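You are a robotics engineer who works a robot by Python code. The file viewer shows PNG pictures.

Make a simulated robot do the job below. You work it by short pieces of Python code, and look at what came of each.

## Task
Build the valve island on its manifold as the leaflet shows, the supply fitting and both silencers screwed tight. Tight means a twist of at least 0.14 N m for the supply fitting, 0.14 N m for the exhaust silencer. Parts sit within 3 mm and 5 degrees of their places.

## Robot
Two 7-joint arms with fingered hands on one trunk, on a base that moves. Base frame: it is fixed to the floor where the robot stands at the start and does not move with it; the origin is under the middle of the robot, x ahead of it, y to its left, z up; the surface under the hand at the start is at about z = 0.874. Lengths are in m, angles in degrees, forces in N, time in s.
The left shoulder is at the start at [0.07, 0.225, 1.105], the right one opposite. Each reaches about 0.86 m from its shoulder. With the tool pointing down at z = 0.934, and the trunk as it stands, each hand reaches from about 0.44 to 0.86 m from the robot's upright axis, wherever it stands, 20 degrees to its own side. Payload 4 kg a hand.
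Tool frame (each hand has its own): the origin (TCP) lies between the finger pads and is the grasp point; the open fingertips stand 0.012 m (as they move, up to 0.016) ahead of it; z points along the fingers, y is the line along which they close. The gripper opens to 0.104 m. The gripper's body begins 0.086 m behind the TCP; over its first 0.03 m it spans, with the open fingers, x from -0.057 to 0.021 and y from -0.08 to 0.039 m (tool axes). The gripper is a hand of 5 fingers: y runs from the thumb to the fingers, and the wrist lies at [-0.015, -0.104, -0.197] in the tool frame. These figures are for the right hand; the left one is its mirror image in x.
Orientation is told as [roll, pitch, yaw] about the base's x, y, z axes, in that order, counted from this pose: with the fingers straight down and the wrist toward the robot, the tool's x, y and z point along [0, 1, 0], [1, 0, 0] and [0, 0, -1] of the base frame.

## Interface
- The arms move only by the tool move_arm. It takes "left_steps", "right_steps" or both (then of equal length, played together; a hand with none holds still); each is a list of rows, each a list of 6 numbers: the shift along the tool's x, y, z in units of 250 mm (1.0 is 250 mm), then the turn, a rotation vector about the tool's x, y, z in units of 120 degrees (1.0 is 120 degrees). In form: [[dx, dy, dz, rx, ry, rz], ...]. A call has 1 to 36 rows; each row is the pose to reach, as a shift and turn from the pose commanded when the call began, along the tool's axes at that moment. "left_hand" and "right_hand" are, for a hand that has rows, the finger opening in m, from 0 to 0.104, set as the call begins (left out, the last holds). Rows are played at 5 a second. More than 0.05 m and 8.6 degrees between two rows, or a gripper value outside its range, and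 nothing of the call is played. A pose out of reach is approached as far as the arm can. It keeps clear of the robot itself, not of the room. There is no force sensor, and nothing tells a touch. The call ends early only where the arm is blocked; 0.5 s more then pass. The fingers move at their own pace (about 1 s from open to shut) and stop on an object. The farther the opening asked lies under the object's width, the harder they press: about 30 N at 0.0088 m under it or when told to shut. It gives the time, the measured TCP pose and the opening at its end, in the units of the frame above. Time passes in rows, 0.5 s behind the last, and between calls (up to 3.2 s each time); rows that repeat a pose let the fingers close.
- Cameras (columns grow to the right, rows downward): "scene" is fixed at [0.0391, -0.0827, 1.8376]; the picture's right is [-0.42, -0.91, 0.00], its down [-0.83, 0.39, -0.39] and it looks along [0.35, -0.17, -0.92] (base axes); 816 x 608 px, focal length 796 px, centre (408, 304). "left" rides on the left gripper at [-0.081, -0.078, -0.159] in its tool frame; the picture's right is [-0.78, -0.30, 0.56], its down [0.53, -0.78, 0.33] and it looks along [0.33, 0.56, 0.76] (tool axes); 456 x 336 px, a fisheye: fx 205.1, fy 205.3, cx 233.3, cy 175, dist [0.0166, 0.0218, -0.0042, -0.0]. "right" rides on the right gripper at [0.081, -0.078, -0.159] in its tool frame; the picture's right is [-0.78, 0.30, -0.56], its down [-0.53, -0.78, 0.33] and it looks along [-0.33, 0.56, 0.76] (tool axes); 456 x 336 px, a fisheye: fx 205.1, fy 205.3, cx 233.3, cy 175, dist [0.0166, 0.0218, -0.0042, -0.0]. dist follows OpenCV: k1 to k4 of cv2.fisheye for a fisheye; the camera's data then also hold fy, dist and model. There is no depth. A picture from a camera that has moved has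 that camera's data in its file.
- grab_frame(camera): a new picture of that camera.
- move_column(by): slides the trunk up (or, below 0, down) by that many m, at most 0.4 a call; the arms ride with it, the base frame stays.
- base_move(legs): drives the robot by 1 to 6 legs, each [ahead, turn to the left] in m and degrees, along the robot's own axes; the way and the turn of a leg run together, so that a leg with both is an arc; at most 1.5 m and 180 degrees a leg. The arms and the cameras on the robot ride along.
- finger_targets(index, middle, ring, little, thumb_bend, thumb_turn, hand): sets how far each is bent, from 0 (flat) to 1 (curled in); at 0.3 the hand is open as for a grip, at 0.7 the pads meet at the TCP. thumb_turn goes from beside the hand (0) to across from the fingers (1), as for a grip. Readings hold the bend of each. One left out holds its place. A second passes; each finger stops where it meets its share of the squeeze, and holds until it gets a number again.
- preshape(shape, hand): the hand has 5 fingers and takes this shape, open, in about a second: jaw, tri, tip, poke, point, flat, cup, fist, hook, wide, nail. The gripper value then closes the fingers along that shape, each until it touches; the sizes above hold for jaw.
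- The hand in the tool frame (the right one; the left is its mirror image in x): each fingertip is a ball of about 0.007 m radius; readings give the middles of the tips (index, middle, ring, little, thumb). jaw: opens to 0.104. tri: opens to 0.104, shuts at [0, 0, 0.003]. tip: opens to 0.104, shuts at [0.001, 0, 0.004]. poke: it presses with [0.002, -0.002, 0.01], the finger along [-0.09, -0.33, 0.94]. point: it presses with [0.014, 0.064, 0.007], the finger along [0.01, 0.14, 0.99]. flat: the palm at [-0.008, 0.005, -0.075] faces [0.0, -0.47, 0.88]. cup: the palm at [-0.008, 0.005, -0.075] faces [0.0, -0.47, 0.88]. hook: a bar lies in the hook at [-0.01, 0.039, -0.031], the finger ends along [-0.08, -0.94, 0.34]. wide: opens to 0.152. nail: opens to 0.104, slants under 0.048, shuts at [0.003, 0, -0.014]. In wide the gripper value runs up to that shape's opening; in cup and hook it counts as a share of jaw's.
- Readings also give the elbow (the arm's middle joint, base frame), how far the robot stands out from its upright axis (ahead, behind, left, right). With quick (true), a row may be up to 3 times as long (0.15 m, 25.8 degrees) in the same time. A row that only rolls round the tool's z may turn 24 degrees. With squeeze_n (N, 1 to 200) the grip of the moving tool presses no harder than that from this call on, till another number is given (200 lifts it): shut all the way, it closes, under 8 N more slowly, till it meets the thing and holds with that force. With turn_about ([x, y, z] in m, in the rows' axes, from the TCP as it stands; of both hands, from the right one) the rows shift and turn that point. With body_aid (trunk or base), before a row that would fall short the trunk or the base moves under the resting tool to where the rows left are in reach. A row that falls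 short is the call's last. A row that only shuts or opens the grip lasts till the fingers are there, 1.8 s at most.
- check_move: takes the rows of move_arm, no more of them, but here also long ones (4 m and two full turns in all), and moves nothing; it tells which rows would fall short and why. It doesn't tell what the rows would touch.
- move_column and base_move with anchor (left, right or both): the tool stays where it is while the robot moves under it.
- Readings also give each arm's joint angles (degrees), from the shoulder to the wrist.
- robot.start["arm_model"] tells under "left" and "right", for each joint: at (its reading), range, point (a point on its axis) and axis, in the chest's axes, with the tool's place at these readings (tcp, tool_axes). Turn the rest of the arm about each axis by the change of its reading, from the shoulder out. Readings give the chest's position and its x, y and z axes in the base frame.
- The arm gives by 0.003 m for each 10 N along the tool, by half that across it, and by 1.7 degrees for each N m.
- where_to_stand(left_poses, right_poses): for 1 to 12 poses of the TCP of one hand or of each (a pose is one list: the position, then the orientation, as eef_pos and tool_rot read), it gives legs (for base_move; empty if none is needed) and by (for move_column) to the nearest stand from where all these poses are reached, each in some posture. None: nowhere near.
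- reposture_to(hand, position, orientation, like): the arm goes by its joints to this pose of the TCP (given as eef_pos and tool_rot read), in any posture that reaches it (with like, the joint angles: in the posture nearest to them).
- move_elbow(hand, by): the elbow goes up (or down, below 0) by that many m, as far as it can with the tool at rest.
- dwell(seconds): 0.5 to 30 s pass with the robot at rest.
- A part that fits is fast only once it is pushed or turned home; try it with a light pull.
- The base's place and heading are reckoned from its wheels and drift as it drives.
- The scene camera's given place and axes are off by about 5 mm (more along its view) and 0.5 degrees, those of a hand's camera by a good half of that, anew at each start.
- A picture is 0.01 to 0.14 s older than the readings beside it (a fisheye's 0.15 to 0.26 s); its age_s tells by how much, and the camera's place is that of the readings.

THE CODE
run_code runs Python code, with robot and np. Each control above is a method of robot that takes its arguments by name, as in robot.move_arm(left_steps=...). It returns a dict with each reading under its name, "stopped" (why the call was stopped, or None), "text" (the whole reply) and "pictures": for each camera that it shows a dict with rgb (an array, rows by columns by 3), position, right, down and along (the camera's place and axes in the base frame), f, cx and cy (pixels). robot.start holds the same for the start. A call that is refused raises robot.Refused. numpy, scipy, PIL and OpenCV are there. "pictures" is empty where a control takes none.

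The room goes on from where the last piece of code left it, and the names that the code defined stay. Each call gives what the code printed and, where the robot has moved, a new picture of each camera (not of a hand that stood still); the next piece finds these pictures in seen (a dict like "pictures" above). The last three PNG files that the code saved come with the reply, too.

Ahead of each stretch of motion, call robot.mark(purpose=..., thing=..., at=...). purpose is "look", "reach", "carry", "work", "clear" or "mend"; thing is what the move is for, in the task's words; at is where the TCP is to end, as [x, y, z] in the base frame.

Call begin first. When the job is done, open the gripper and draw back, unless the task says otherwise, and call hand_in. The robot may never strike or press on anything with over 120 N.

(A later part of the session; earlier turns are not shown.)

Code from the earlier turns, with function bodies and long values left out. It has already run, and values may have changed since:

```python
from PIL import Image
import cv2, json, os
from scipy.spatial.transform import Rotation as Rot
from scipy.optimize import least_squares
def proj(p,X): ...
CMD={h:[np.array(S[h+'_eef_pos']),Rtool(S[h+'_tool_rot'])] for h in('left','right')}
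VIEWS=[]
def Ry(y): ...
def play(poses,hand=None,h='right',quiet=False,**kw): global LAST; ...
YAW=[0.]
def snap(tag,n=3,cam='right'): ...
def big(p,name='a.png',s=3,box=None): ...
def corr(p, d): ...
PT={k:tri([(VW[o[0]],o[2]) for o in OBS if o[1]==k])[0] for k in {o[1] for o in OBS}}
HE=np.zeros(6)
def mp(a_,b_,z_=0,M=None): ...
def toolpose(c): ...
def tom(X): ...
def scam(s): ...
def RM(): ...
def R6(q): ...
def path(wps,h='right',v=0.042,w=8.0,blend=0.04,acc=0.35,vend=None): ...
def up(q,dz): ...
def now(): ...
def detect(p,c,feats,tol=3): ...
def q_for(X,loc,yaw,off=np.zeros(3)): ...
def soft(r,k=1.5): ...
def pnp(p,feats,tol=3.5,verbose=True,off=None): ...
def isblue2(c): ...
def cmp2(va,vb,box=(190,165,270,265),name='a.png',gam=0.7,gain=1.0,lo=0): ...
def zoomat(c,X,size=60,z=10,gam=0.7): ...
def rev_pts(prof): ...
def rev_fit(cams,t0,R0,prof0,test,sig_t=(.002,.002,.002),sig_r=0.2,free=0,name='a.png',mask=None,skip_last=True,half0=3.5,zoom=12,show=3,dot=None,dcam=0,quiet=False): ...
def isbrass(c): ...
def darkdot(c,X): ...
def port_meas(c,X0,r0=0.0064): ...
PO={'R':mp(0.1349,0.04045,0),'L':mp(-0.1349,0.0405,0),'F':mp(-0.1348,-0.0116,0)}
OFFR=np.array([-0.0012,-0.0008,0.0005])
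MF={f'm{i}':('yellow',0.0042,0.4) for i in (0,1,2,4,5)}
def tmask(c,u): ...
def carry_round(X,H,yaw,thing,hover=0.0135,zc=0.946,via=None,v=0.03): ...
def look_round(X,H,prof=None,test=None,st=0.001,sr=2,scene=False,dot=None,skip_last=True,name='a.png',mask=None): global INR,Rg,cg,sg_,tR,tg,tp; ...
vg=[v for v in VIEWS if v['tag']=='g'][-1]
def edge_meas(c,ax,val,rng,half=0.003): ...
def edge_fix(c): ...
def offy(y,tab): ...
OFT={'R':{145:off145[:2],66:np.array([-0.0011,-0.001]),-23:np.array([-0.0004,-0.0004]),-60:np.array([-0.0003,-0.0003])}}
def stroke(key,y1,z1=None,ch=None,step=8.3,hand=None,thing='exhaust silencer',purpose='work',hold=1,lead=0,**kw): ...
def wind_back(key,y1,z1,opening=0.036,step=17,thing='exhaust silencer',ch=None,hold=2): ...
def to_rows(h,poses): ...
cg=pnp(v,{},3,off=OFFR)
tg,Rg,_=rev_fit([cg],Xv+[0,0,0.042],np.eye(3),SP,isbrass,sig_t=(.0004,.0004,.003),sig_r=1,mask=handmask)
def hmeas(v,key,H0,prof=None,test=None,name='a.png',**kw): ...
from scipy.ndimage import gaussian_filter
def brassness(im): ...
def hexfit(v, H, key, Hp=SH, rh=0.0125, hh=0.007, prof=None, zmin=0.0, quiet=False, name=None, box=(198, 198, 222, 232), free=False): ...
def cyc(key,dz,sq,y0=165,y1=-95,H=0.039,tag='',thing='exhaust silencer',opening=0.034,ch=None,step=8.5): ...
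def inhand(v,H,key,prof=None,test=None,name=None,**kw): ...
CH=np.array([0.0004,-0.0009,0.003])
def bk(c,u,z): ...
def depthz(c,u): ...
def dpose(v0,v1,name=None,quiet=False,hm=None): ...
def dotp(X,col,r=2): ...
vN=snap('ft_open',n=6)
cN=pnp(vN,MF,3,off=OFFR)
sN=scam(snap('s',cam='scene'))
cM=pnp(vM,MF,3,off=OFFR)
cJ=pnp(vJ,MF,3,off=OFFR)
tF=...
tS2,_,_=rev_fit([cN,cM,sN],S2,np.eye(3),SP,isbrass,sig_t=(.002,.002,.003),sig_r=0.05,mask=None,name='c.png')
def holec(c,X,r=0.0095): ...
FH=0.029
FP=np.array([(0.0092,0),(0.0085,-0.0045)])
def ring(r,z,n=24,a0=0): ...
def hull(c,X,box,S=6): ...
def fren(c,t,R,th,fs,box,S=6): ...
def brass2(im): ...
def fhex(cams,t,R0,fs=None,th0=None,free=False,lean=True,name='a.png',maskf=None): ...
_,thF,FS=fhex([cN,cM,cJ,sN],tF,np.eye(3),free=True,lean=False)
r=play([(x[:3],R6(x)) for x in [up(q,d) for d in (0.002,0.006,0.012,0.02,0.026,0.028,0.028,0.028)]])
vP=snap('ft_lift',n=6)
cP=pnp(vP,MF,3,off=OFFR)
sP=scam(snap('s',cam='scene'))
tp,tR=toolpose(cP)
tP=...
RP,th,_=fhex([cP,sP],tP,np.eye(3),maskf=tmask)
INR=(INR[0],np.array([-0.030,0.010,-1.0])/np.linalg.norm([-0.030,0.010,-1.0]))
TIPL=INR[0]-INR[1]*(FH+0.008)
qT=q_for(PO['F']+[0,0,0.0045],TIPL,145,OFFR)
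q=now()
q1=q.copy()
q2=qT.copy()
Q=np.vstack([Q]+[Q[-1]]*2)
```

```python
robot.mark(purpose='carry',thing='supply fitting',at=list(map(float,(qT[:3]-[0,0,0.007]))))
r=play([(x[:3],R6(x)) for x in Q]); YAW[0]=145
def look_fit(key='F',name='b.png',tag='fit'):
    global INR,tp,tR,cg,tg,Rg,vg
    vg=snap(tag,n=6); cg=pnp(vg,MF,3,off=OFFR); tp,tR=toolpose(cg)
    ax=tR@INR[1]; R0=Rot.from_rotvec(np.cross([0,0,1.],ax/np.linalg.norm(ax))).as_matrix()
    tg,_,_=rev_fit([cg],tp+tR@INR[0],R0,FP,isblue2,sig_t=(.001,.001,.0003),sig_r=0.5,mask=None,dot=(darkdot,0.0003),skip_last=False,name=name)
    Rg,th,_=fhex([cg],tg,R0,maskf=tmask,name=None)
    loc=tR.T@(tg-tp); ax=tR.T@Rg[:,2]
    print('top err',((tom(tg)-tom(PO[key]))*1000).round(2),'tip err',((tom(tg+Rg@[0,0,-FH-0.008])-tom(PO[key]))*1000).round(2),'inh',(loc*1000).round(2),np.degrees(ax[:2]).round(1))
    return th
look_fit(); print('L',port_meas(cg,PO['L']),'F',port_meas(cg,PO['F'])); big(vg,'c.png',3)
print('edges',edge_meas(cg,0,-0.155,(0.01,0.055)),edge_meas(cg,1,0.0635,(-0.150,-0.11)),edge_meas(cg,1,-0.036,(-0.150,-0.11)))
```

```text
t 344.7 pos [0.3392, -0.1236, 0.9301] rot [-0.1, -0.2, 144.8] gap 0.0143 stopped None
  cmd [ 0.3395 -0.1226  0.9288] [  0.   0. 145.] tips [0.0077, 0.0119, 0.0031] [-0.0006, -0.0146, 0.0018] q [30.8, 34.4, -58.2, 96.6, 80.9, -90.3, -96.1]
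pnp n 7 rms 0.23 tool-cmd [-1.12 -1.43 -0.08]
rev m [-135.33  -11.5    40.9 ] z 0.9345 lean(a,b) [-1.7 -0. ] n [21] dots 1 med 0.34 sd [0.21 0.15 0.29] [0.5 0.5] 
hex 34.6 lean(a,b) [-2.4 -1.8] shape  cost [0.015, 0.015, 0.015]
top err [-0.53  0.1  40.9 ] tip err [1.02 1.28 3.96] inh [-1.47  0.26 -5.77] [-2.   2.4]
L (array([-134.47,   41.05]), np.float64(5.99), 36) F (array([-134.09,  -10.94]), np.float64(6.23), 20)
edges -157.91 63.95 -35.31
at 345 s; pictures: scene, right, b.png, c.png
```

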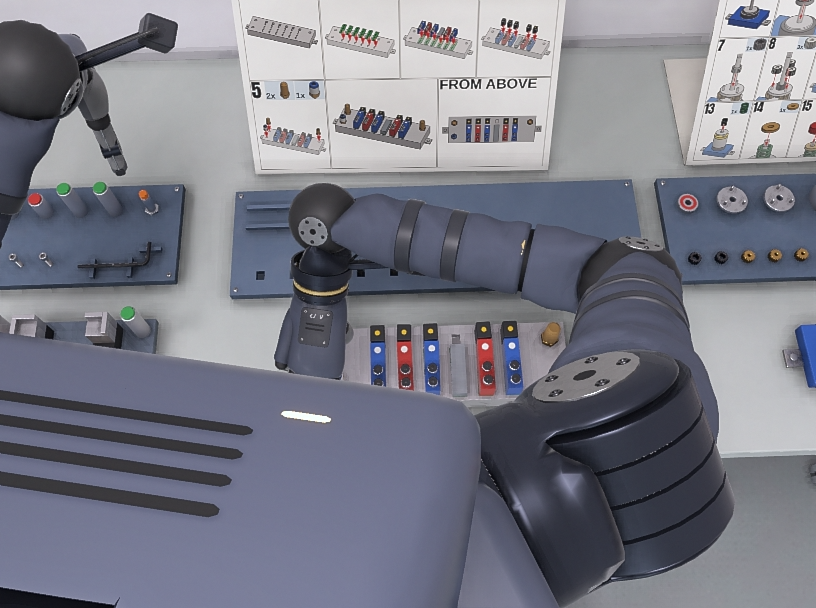

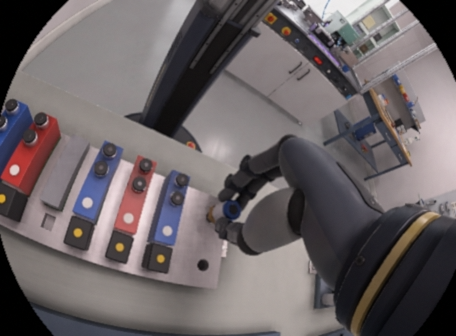

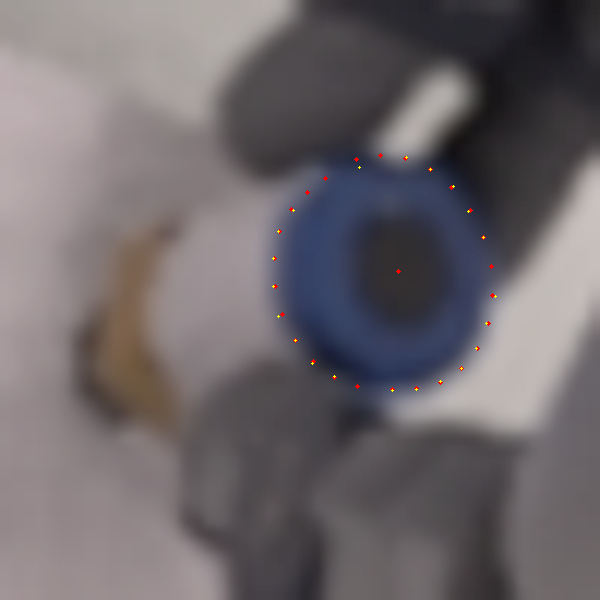

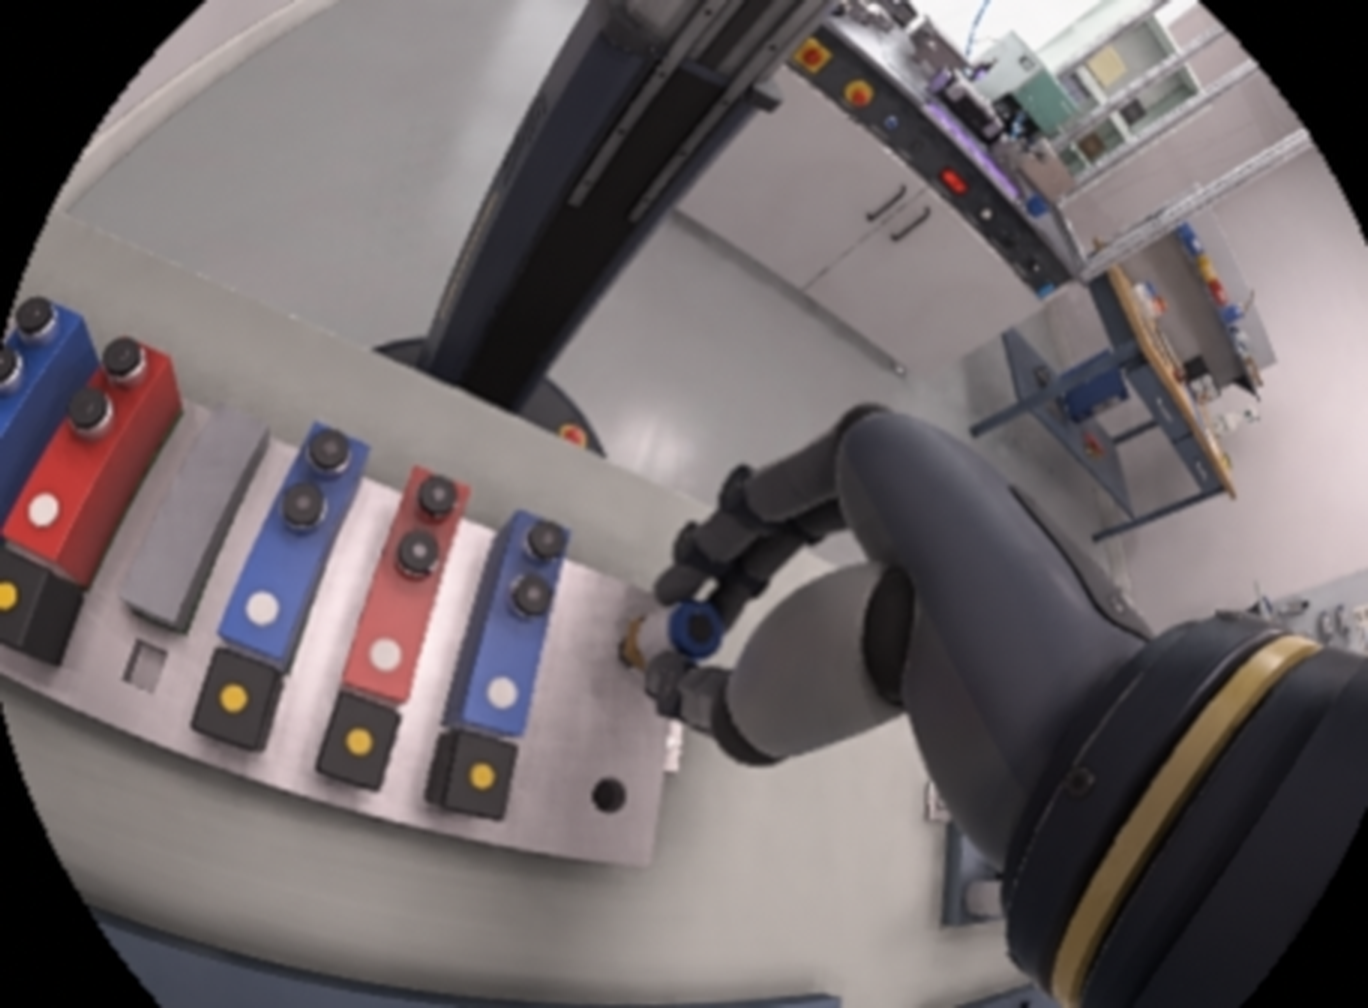

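```python
PO['F']=mp(-0.1347,-0.0111,0); PO['L']=mp(-0.1347,0.0410,0); PO['R']=mp(0.1350,0.0410,0)
q=now(); zH=q[2]
robot.mark(purpose='carry',thing='supply fitting',at=list(map(float,up(q,-0.0085)[:3])))
r=play([(x[:3],R6(x)) for x in [up(q,-d) for d in (0.0015,0.0035,0.0055,0.007,0.008,0.0085,0.0085,0.0085)]]); print(r['right_fingertips'])
vh=vg; look_fit(); print('L',port_meas(cg,PO['L'])); cmp2(vh,vg,(180,175,260,245),'c.png')
q=now()
for ya,yb in ((145,-80),(145,-95),(145,175)):
    Qc=[np.r_[q[:3],y,0,0] for y in np.linspace(ya,yb,31)[1:]]; print(ya,yb,robot.check_move(right_steps=to_rows('right',[(x[:3],R6(x)) for x in Qc]))['text'][:300])
```

```text
t 346.4 pos [0.3393, -0.122, 0.9206] rot [-0.1, -0.2, 144.8] gap 0.0144 stopped None
  cmd [ 0.3395 -0.1226  0.9203] [  0.   0. 145.] tips [0.0077, 0.0119, 0.0031] [0.0009, -0.0163, 0.0018] q [30.5, 34.0, -58.5, 95.4, 80.4, -89.7, -97.1]
[[0.0077, 0.0119, 0.0031], [-0.0093, 0.0114, 0.0027], [-0.0249, -0.0041, -0.0647], [-0.0365, -0.0056, -0.0714], [0.0009, -0.0163, 0.0018]]
pnp n 6 rms 0.23 tool-cmd [-1.11 -1.47  0.58]
rev m [-135.55  -11.58   33.11] z 0.9267 lean(a,b) [-1.6 -0. ] n [20] dots 1 med 0.55 sd [0.21 0.16 0.29] [0.5 0.5] 
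hex 34.7 lean(a,b) [-2.2 -1.8] shape  cost [0.008, 0.008, 0.008]
top err [-0.85 -0.48 33.11] tip err [ 0.55  0.65 -3.85] inh [-1.69  0.41 -5.81] [-1.8  2.3]
L (array([-134.25,   41.  ]), np.float64(6.01), 36)
145 -80 every row is in reach
right fingertips at the last pose, as now bent (base frame): [[0.349, -0.133, 0.918], [0.332, -0.135, 0.918], [0.314, -0.123, 0.986], [0.302, -0.124, 0.992], [0.337, -0.108, 0.919]]
145 -95 right hand would fall short: row 30 (row 30: the arm would meet the robot's body; short by 0.0 m and 8.0 degrees; another posture of the arm reaches the last pose; with body_aid the robot looks for a place from which the rows are in reach)
right fingertips at the last pose, as now bent (base frame):
145 175 every row is in reach
right fingertips at the last pose, as now bent (base frame): [[0.327, -0.13, 0.918], [0.329, -0.113, 0.918], [0.345, -0.098, 0.986], [0.347, -0.086, 0.992], [0.354, -0.124, 0.919]]
at 346 s; pictures: scene, right, b.png, c.png
```

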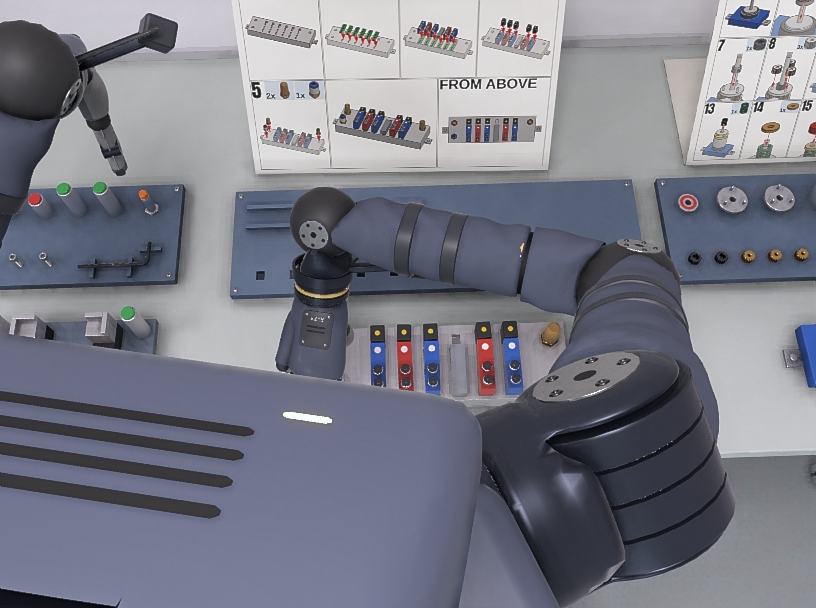

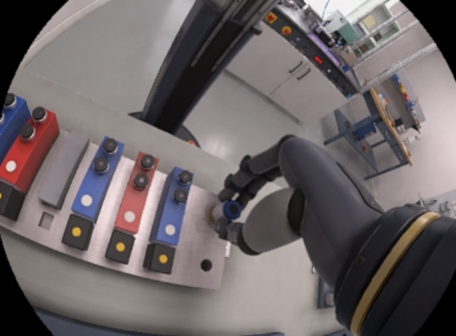

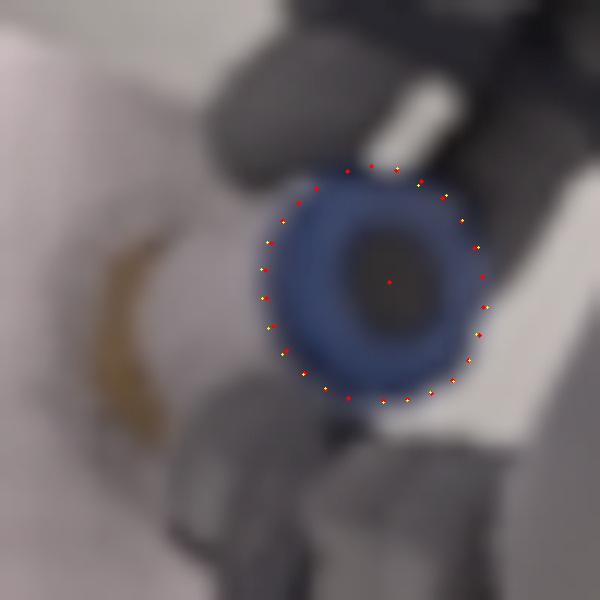

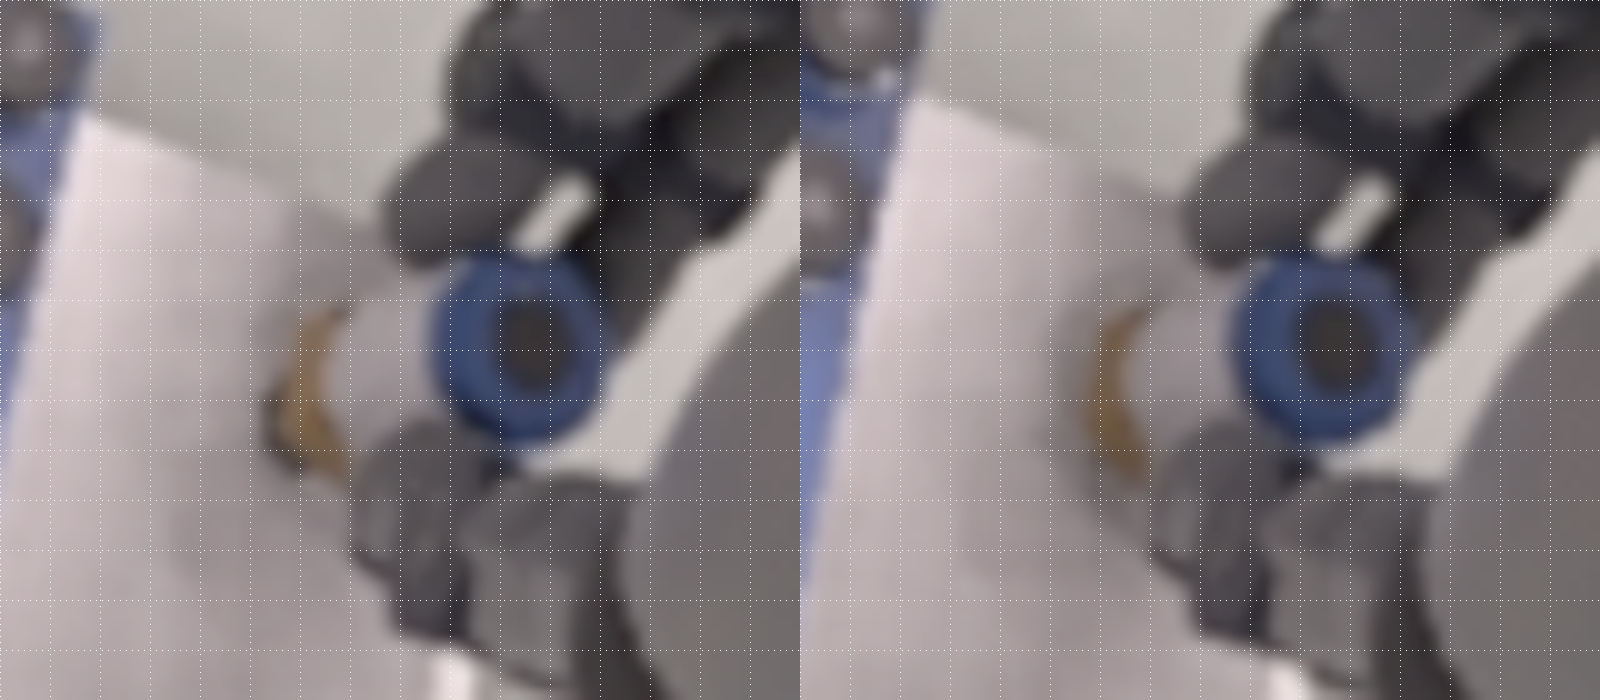

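```python
OFT['F']={175:np.array([-0.0017,-0.0009]),145:np.array([-0.0011,-0.0014]),66:np.array([-0.0011,-0.0012]),-23:np.array([-0.0004,-0.0007]),-55:np.array([0.0,-0.0006]),-95:np.array([0.0001,-0.0011])}
def stroke(key,y1,z1=None,ch=None,step=8.3,hand=None,thing='exhaust silencer',purpose='work',hold=1,lead=0,press=0.0,fade=40,**kw):
    q=now(); y0=q[3]; ch=CH if ch is None else ch; z1=q[2] if z1 is None else z1
    L=abs(y1-y0)/step; n=1
    while True:
        k=np.arange(n); st=np.minimum(1,np.minimum((k+1)*0.5,(n-k)*0.5))
        if st.sum()>=L: break
        n+=1
    s=np.cumsum(st)/st.sum(); Q=[]
    ideal=lambda y:(PO[key]-Ry(y)@ch-offy(y,OFT[key]))[:2]
    e0=q[:2]-ideal(y0)
    for u in s:
        y=y0+(y1-y0)*u; Q.append(np.r_[ideal(y)+e0*max(0,1-abs(y-y0)/fade),q[2]+(z1-q[2]+press)*u-press*min(1,abs(y-y0)/15),y,q[4:]*(1-u)])
    Q=[q]*lead+Q+[Q[-1]]*hold
    tx=robot.check_move(right_steps=to_rows('right',[(x[:3],R6(x)) for x in Q]))['text']; assert tx.startswith('every row'),tx
    robot.mark(purpose=purpose,thing=thing,at=list(map(float,Q[-1][:3])))
    r=play([(x[:3],R6(x)) for x in Q],hand=hand,**kw); YAW[0]=y1; return r
v0=vg; q=now(); print(q)
r=stroke('F',-76,z1=q[2]-0.0021,press=0.0013,ch=np.array([-0.0013,0,0.003]),thing='supply fitting',hold=2)
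print(r['right_fingertips'],r['right_joint angles'])
look_fit(); cmp2(v0,vg,(180,175,260,245),'c.png'); print('L',port_meas(cg,PO['L']))
```

```text
[  0.3395  -0.1226   0.9203 145.       0.       0.    ]
t 352.6 pos [0.3401, -0.1222, 0.9194] rot [0.0, 0.0, -76.1] gap 0.0151 stopped None
  cmd [ 0.3404 -0.1222  0.9182] [  0.   0. -76.] tips [0.0077, 0.0119, 0.0031] [0.0002, -0.0149, 0.0021] q [-5.4, -0.8, -37.6, 107.0, -41.6, -114.1, 100.2]
[[0.0077, 0.0119, 0.0031], [-0.0093, 0.0114, 0.0027], [-0.0249, -0.0041, -0.0647], [-0.0365, -0.0056, -0.0714], [0.0002, -0.0149, 0.0021]] [-5.4, -0.8, -37.6, 107.0, -41.6, -114.1, 100.2]
pnp n 6 rms 0.34 tool-cmd [-0.84 -1.07  0.63]
rev m [-133.49  -11.29   31.02] z 0.9246 lean(a,b) [ 1.5 -1.1] n [25] dots 1 med 0.5 sd [0.23 0.1  0.29] [0.5 0.5] 
hex 55.2 lean(a,b) [ 3.3 -0.9] shape  cost [0.012, 0.012, 0.012]
top err [ 1.21 -0.19 31.02] tip err [-0.94  0.41 -5.91] inh [-1.26  0.85 -5.79] [-2.8  2. ]
L (array([-135.89,   40.64]), np.float64(5.96), 36)
at 353 s; pictures: scene, right, b.png, c.png
```

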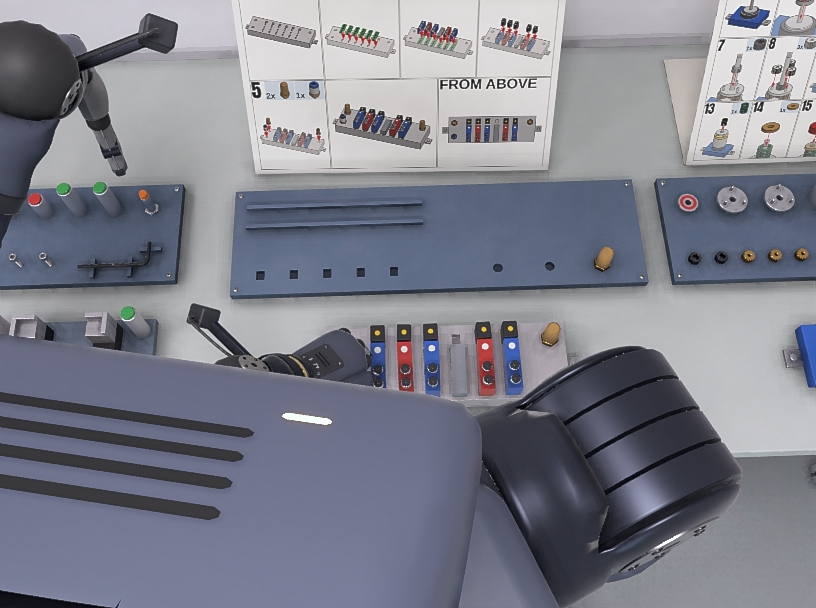

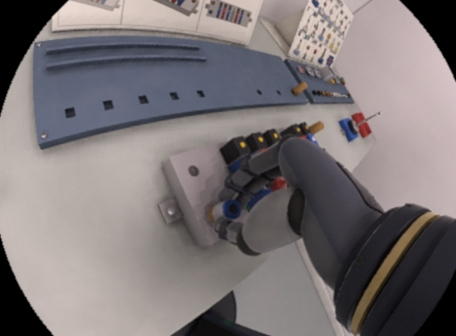

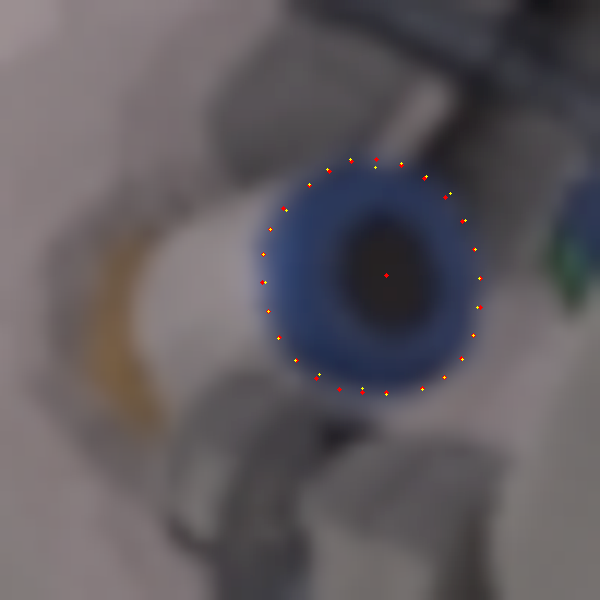

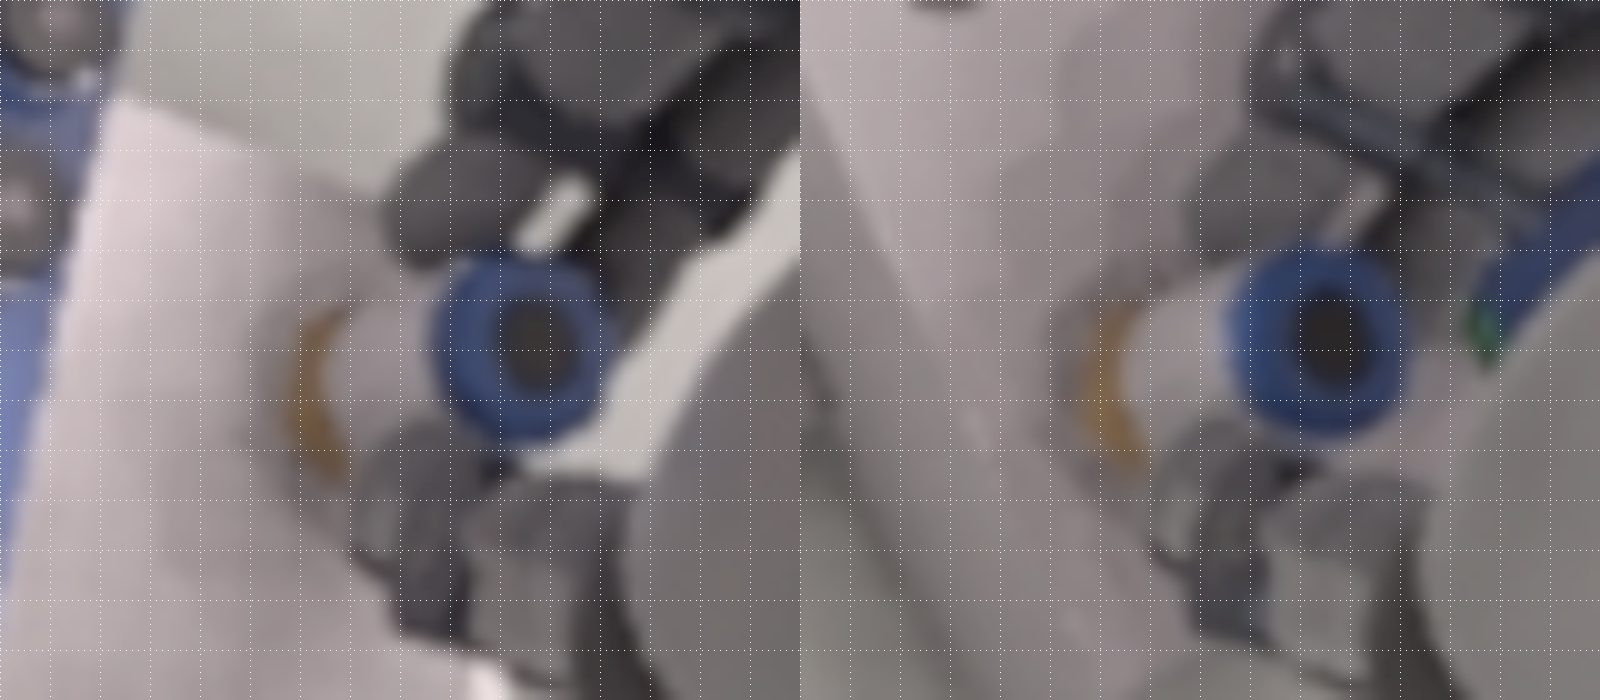

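```python
CHF=np.array([-0.0006,-0.0002,0.003])
r=wind_back('F',172,0.9182,opening=0.029,step=17,hold=2,thing='supply fitting',ch=CHF); print(r['right_fingertips'],r['right_joint angles'])
def fit_open(tag,H0,key='F',name='a.png'):
    global cg,vg,tg
    vg=snap(tag,n=6); vg['closed']=False; cg=pnp(vg,MF,3,off=OFFR); tp,tR=toolpose(cg); L=port_meas(cg,PO['L'])
    tg,_,_=rev_fit([cg],PO[key]+[0,0,H0],np.eye(3),FP,isblue2,sig_t=(.0002,.0002,.004),sig_r=0.1,mask=None,dot=(darkdot,0.0003),skip_last=False,name=name)
    Rg,th,_=fhex([cg],tg,np.eye(3),name=None,maskf=tmask)
    print('L',L,'height',round((tg[2]-PO[key][2])*1000,2),'in hand',(tR.T@(tg-tp)*1000).round(2)); return vg
f2=fit_open('f_open2',0.032); cmp2(vN,f2,(180,175,260,245),'c.png')
```

```text
t 357.8 pos [0.3404, -0.1226, 0.918] rot [0.1, -0.1, 171.9] gap 0.0275 stopped None
  cmd [ 0.3405 -0.123   0.9182] [  0.   0. 172.] tips [0.0093, 0.0212, 0.0044] [-0.0002, -0.0231, 0.0037] q [56.4, 31.1, -94.2, 90.4, 95.2, -83.4, -114.5]
[[0.0093, 0.0212, 0.0044], [-0.0095, 0.0214, 0.0042], [-0.0248, -0.0063, -0.0558], [-0.0372, -0.0078, -0.0623], [-0.0002, -0.0231, 0.0037]] [56.4, 31.1, -94.2, 90.4, 95.2, -83.4, -114.5]
pnp n 4 rms 0.4 tool-cmd [-1.91 -0.48  0.78]
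rev m [-135.01  -10.95   35.52] z 0.9291 lean(a,b) [-0. -0.] n [25] dots 1 med 0.39 sd [0.12 0.18 0.31] [0.1 0.1] 
hex 52.1 lean(a,b) [-0.5 -0.5] shape  cost [0.01, 0.035, 0.01]
L (array([-136.11,   39.53]), np.float64(6.08), 36) height 35.52 in hand [ -0.39  -0.74 -10.11]
at 358 s; pictures: scene, right, a.png, c.png
```

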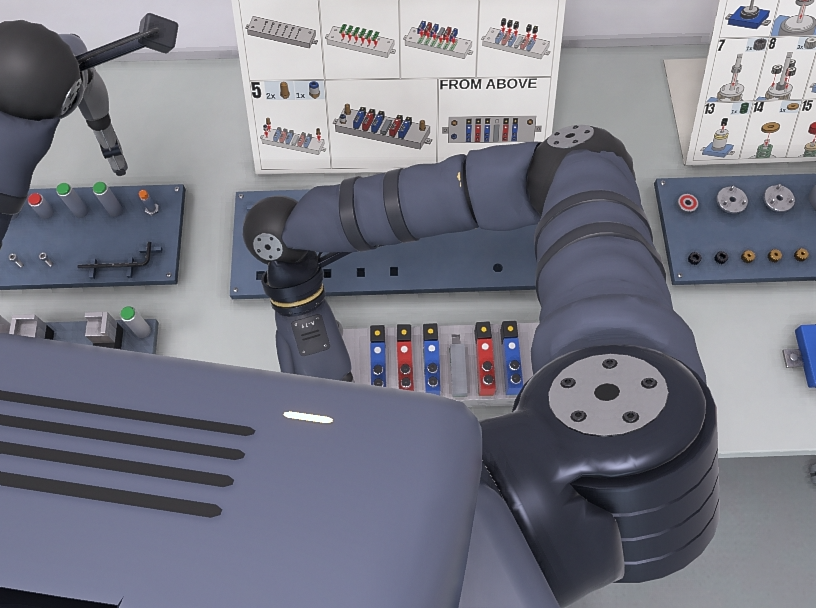

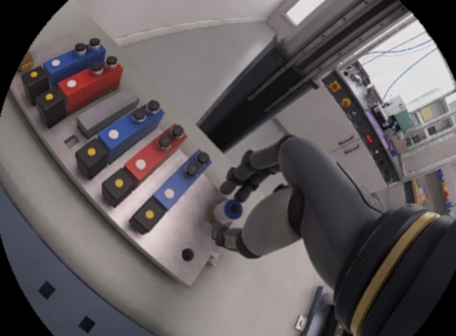

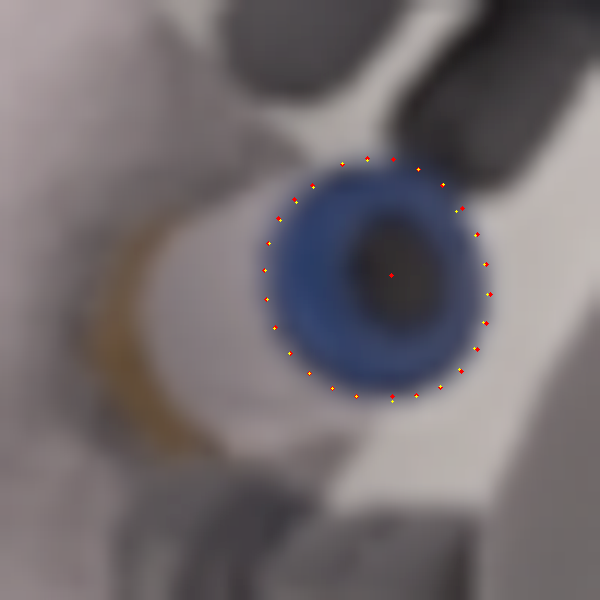

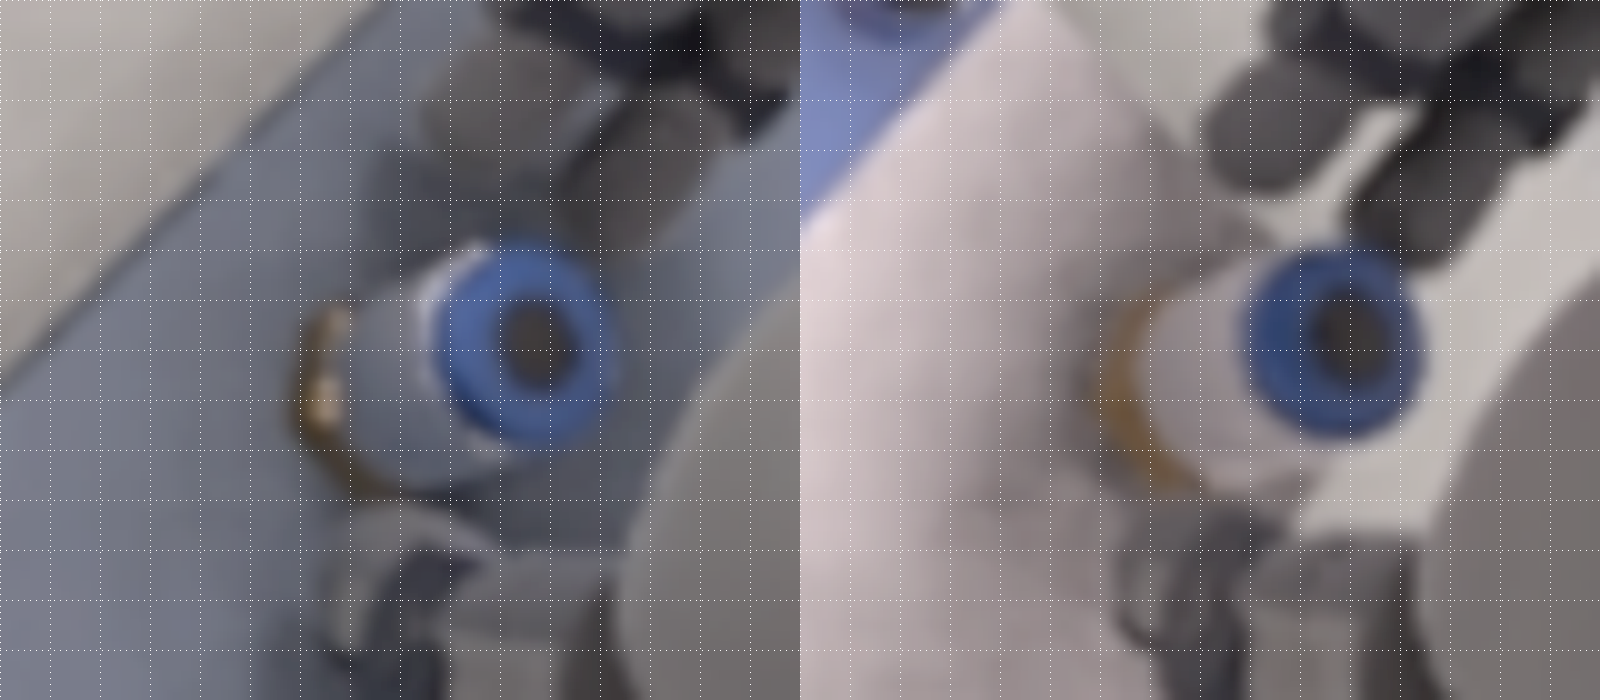

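```python
print(MF); print({k:(tom(PT[k])*1000).round(1).tolist() for k in [f if isinstance(f,str) else f[0] for f in MF]})
c0=corr(f2,HE); s=4; box=(0,30,260,300)
im=np.array(Image.fromarray(f2['rgb']).crop(box).resize(((box[2]-box[0])*s,(box[3]-box[1])*s),Image.BICUBIC))
for f in MF:
    k=f if isinstance(f,str) else f[0]
    for c,col in ((c0,(0,255,0)),(cg,(255,0,0))):
        u=(proj(c,PT[k])-box[:2])*s; cv2.circle(im,(int(u[0]),int(u[1])),2,col,-1)
for c,col in ((c0,(0,255,0)),(cg,(255,0,0))):
    u=(proj(c,PO['L'])-box[:2])*s; cv2.circle(im,(int(u[0]),int(u[1])),2,col,-1)
Image.fromarray(im).save('a.png'); print([o[0] for o in cg['ob']])
```

```text
{'m0': ('yellow', 0.0042, 0.4), 'm1': ('yellow', 0.0042, 0.4), 'm2': ('yellow', 0.0042, 0.4), 'm4': ('yellow', 0.0042, 0.4), 'm5': ('yellow', 0.0042, 0.4), 'v0': ('white', 0.0042, 0.4), 'v1': ('white', 0.0042, 0.4), 'v4': ('white', 0.0042, 0.4), 'v5': ('white', 0.0042, 0.4), 'v2': ('white', 0.0042, 0.4)}
{'m0': [-82.5, 45.1, 29.8], 'm1': [-49.5, 45.1, 29.8], 'm2': [-16.5, 45.1, 29.8], 'm4': [49.5, 45.1, 29.8], 'm5': [82.5, 45.1, 29.8], 'v0': [-82.5, 22.0, 31.5], 'v1': [-49.5, 22.0, 31.5], 'v4': [49.5, 22.0, 31.5], 'v5': [82.5, 22.0, 31.5], 'v2': [-16.5, 22.0, 31.5]}
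['m4', 'v4', 'v5', 'v2']
at 358 s; pictures: a.png
```

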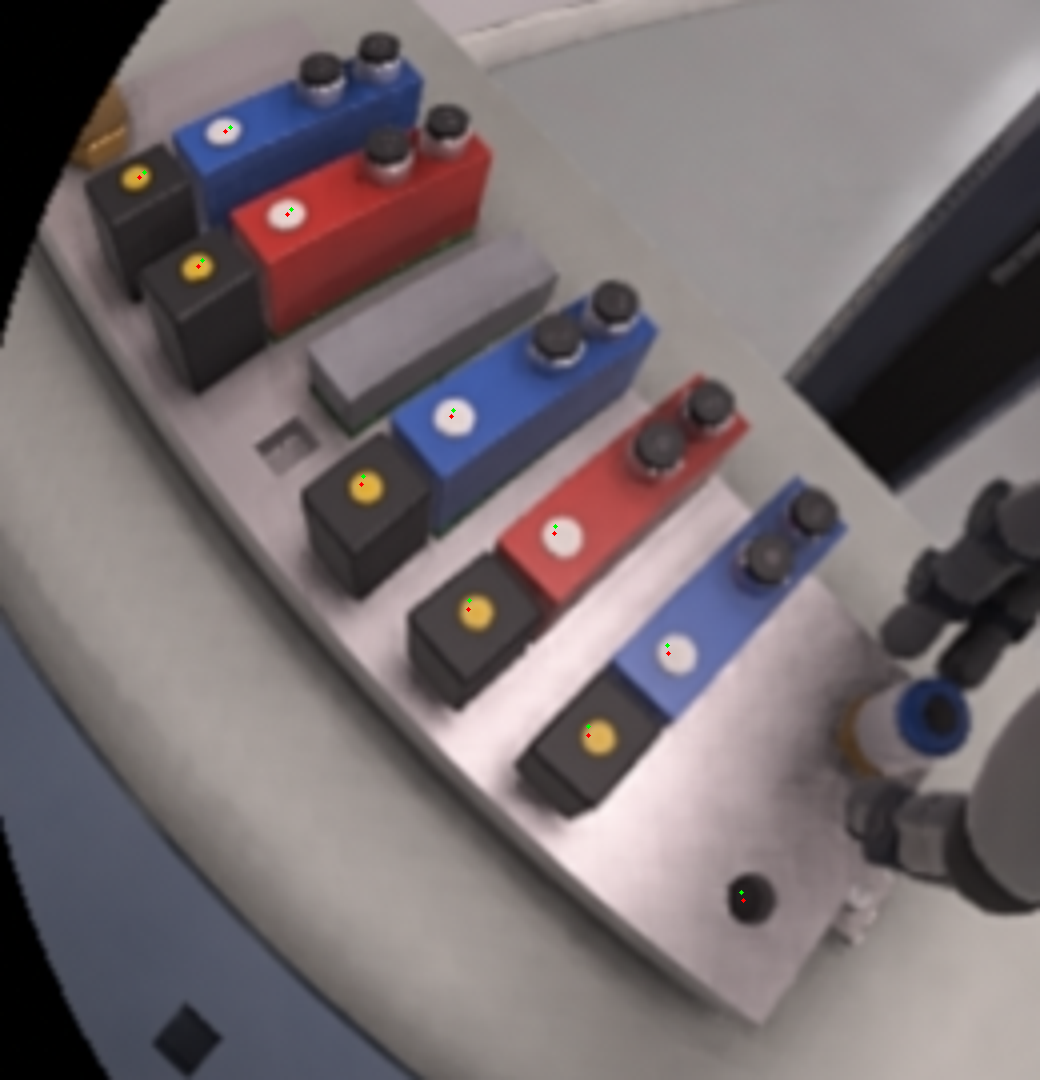

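```python
def pnp2(p,feats=None,tol=5,useL=True,verbose=True):
    feats=MF if feats is None else feats; c0=corr(p,HE); c=c0; pc,Rcmd=p['cmd']
    for it in range(3):
        ob=detect(p,c,feats,tol if it==0 else 2.0 if it==1 else 1.0)
        X=[PT[o[0]] for o in ob];U=[o[1] for o in ob];sg=[o[2] for o in ob]
        if useL and it>0:
            L=port_meas(c,PO['L'])
            if L is not None and L[2]>=30: X.append(PO['L']); U.append(proj(c,mp(L[0][0]/1000,L[0][1]/1000,0))); sg.append(0.2)
        X,U,sg=np.array(X),np.array(U),np.array(sg)[:,None]
        def f(d):
            cc=corr(c0,d); t,R=toolpose(cc)
            return np.r_[d[:3]/0.002,d[3:]/np.radians(0.35),soft((t-pc-OFFR)/[0.001,0.001,0.0007],2),soft(((proj(cc,X)-U)/sg).ravel())]
        r=least_squares(f,np.zeros(6),x_scale=1e-3); c=corr(c0,r.x)
    e=proj(c,X)-U; t,R=toolpose(c)
    if verbose: print('pnp2 n',len(X),'rms',np.sqrt((e**2).mean()).round(2),'tool-cmd',((t-pc)*1000).round(2),'rot',np.degrees(Rot.from_matrix(R@Rcmd.T).as_rotvec()).round(2))
    c['ob']=ob; return c
def fit_meas(v,H0,key='F',name=None):
    global cg,tg
    cg=pnp2(v); tp,tR=toolpose(cg)
    tg,_,_=rev_fit([cg],PO[key]+[0,0,H0],np.eye(3),FP,isblue2,sig_t=(.0002,.0002,.004),sig_r=0.1,mask=None,dot=(darkdot,0.0003),skip_last=False,name=name)
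    Rg,th,_=fhex([cg],tg,np.eye(3),name=None,maskf=tmask)
    print(v['tag'],'height',round((tg[2]-PO[key][2])*1000,2),'in hand',(tR.T@(tg-tp)*1000).round(2)); return th
for v in VIEWS[-3:]: fit_meas(v,0.033)
```

```text
pnp2 n 7 rms 0.22 tool-cmd [-1.11 -1.46  0.8 ] rot [ 0.31 -0.04 -0.08]
rev m [-134.7   -11.09   34.59] z 0.9282 lean(a,b) [0. 0.] n [21] dots 1 med 0.49 sd [0.17 0.13 0.31] [0.1 0.1] 
hex 35.1 lean(a,b) [-1.2 -1.5] shape  cost [0.008, 0.008, 0.008]
fit height 34.59 in hand [-0.98 -0.25 -7.07]
pnp2 n 7 rms 0.27 tool-cmd [-1.03 -2.27  0.35] rot [ 0.24 -0.12  0.05]
rev m [-134.63  -10.77   33.9 ] z 0.9275 lean(a,b) [-0. -0.] n [24] dots 1 med 0.49 sd [0.2  0.09 0.31] [0.1 0.1] 
hex 56.1 lean(a,b) [ 1.8 -0.8] shape  cost [0.011, 0.011, 0.011]
fit height 33.9 in hand [ 0.34 -0.88 -8.94]
pnp2 n 10 rms 0.22 tool-cmd [-1.06 -1.91  0.26] rot [ 0.08  0.01 -0.86]
rev m [-134.84  -11.     32.78] z 0.9264 lean(a,b) [-0. -0.] n [25] dots 1 med 0.4 sd [0.12 0.18 0.31] [0.1 0.1] 
hex 51.1 lean(a,b) [-0.9 -1.4] shape  cost [0.01, 0.034, 0.01]
f_open2 height 32.78 in hand [-1.59  0.4  -7.89]
at 358 s; pictures: none, as the robot has not moved
```

```python
OFT['F']={175:np.array([-0.0011,-0.0018]),145:np.array([-0.0011,-0.0015]),66:np.array([-0.0011,-0.0013]),-23:np.array([-0.0007,-0.0012]),-76:np.array([-0.0007,-0.0014])}
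def chnow(key):
    q=now(); d=PO[key]-offy(q[3],OFT[key])-q[:3]; l=Ry(q[3]).T@d; return np.array([l[0],l[1],0.003])
print(chnow('F')*1000)
def fstroke(dz,sq=10,y1=-76,tag='',key='F',thing='supply fitting'):
    r=stroke(key,y1,z1=now()[2]-dz,hold=1,lead=2,hand=0.0,squeeze_n=sq,step=8.5,thing=thing,ch=chnow(key))
    T=np.array(r['right_fingertips'])[[0,1,4]]*1000; d=(np.array(r['right_eef_pos'])-CMD['right'][0])*1000
    print('tips',T.round(1).tolist(),'off',d.round(1)); v=snap('end'+tag,n=4)
    return v,(abs(T[2,0])<2.5 and T[2,1]<-12 and np.linalg.norm(d[:2])<3)
e2,ok=fstroke(0.0006,tag='f2')
if ok:
    r=wind_back('F',172,now()[2],opening=0.029,step=17,hold=2,thing='supply fitting',ch=CHF)
    f3=snap('f_open3',n=6); fit_meas(f3,0.032,name='a.png'); cmp2(f2,e2,(180,175,260,245),'b.png'); cmp2(f2,f3,(180,175,260,245),'c.png')
else: cmp2(f2,e2,(180,175,260,245),'b.png')
```

```text
[-1.3369  0.4489  3.    ]
t 365.6 pos [0.3416, -0.1211, 0.9179] rot [-0.1, 0.2, -76.0] gap 0.0107 stopped None
  cmd [ 0.3411 -0.1212  0.9176] [  0.   0. -76.] tips [0.0094, 0.0095, 0.004] [0.0004, -0.0143, 0.0029] q [-4.0, 0.5, -39.2, 106.4, -39.3, -115.1, 102.1]
tips [[9.4, 9.5, 4.0], [-8.6, 12.8, 4.3], [0.4, -14.3, 2.9]] off [0.5 0.1 0.3]
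t 371.4 pos [0.3386, -0.1216, 0.9184] rot [-0.2, 0.3, 171.8] gap 0.028 stopped None
  cmd [ 0.34   -0.1222  0.9176] [  0.   0. 172.] tips [0.0093, 0.022, 0.0043] [-0.0001, -0.0215, 0.0034] q [57.5, 31.2, -95.9, 91.0, 95.8, -81.7, -114.4]
pnp2 n 10 rms 0.19 tool-cmd [-0.31 -1.64  0.92] rot [ 0.22 -0.34  0.12]
rev m [-134.79  -11.05   31.84] z 0.9254 lean(a,b) [-0. -0.] n [25] dots 1 med 0.45 sd [0.12 0.18 0.31] [0.1 0.1] 
hex 54.7 lean(a,b) [-0.8 -1.3] shape  cost [0.01, 0.034, 0.01]
f_open3 height 31.84 in hand [-0.47  0.45 -6.89]
at 371 s; pictures: scene, a.png, b.png, c.png
```

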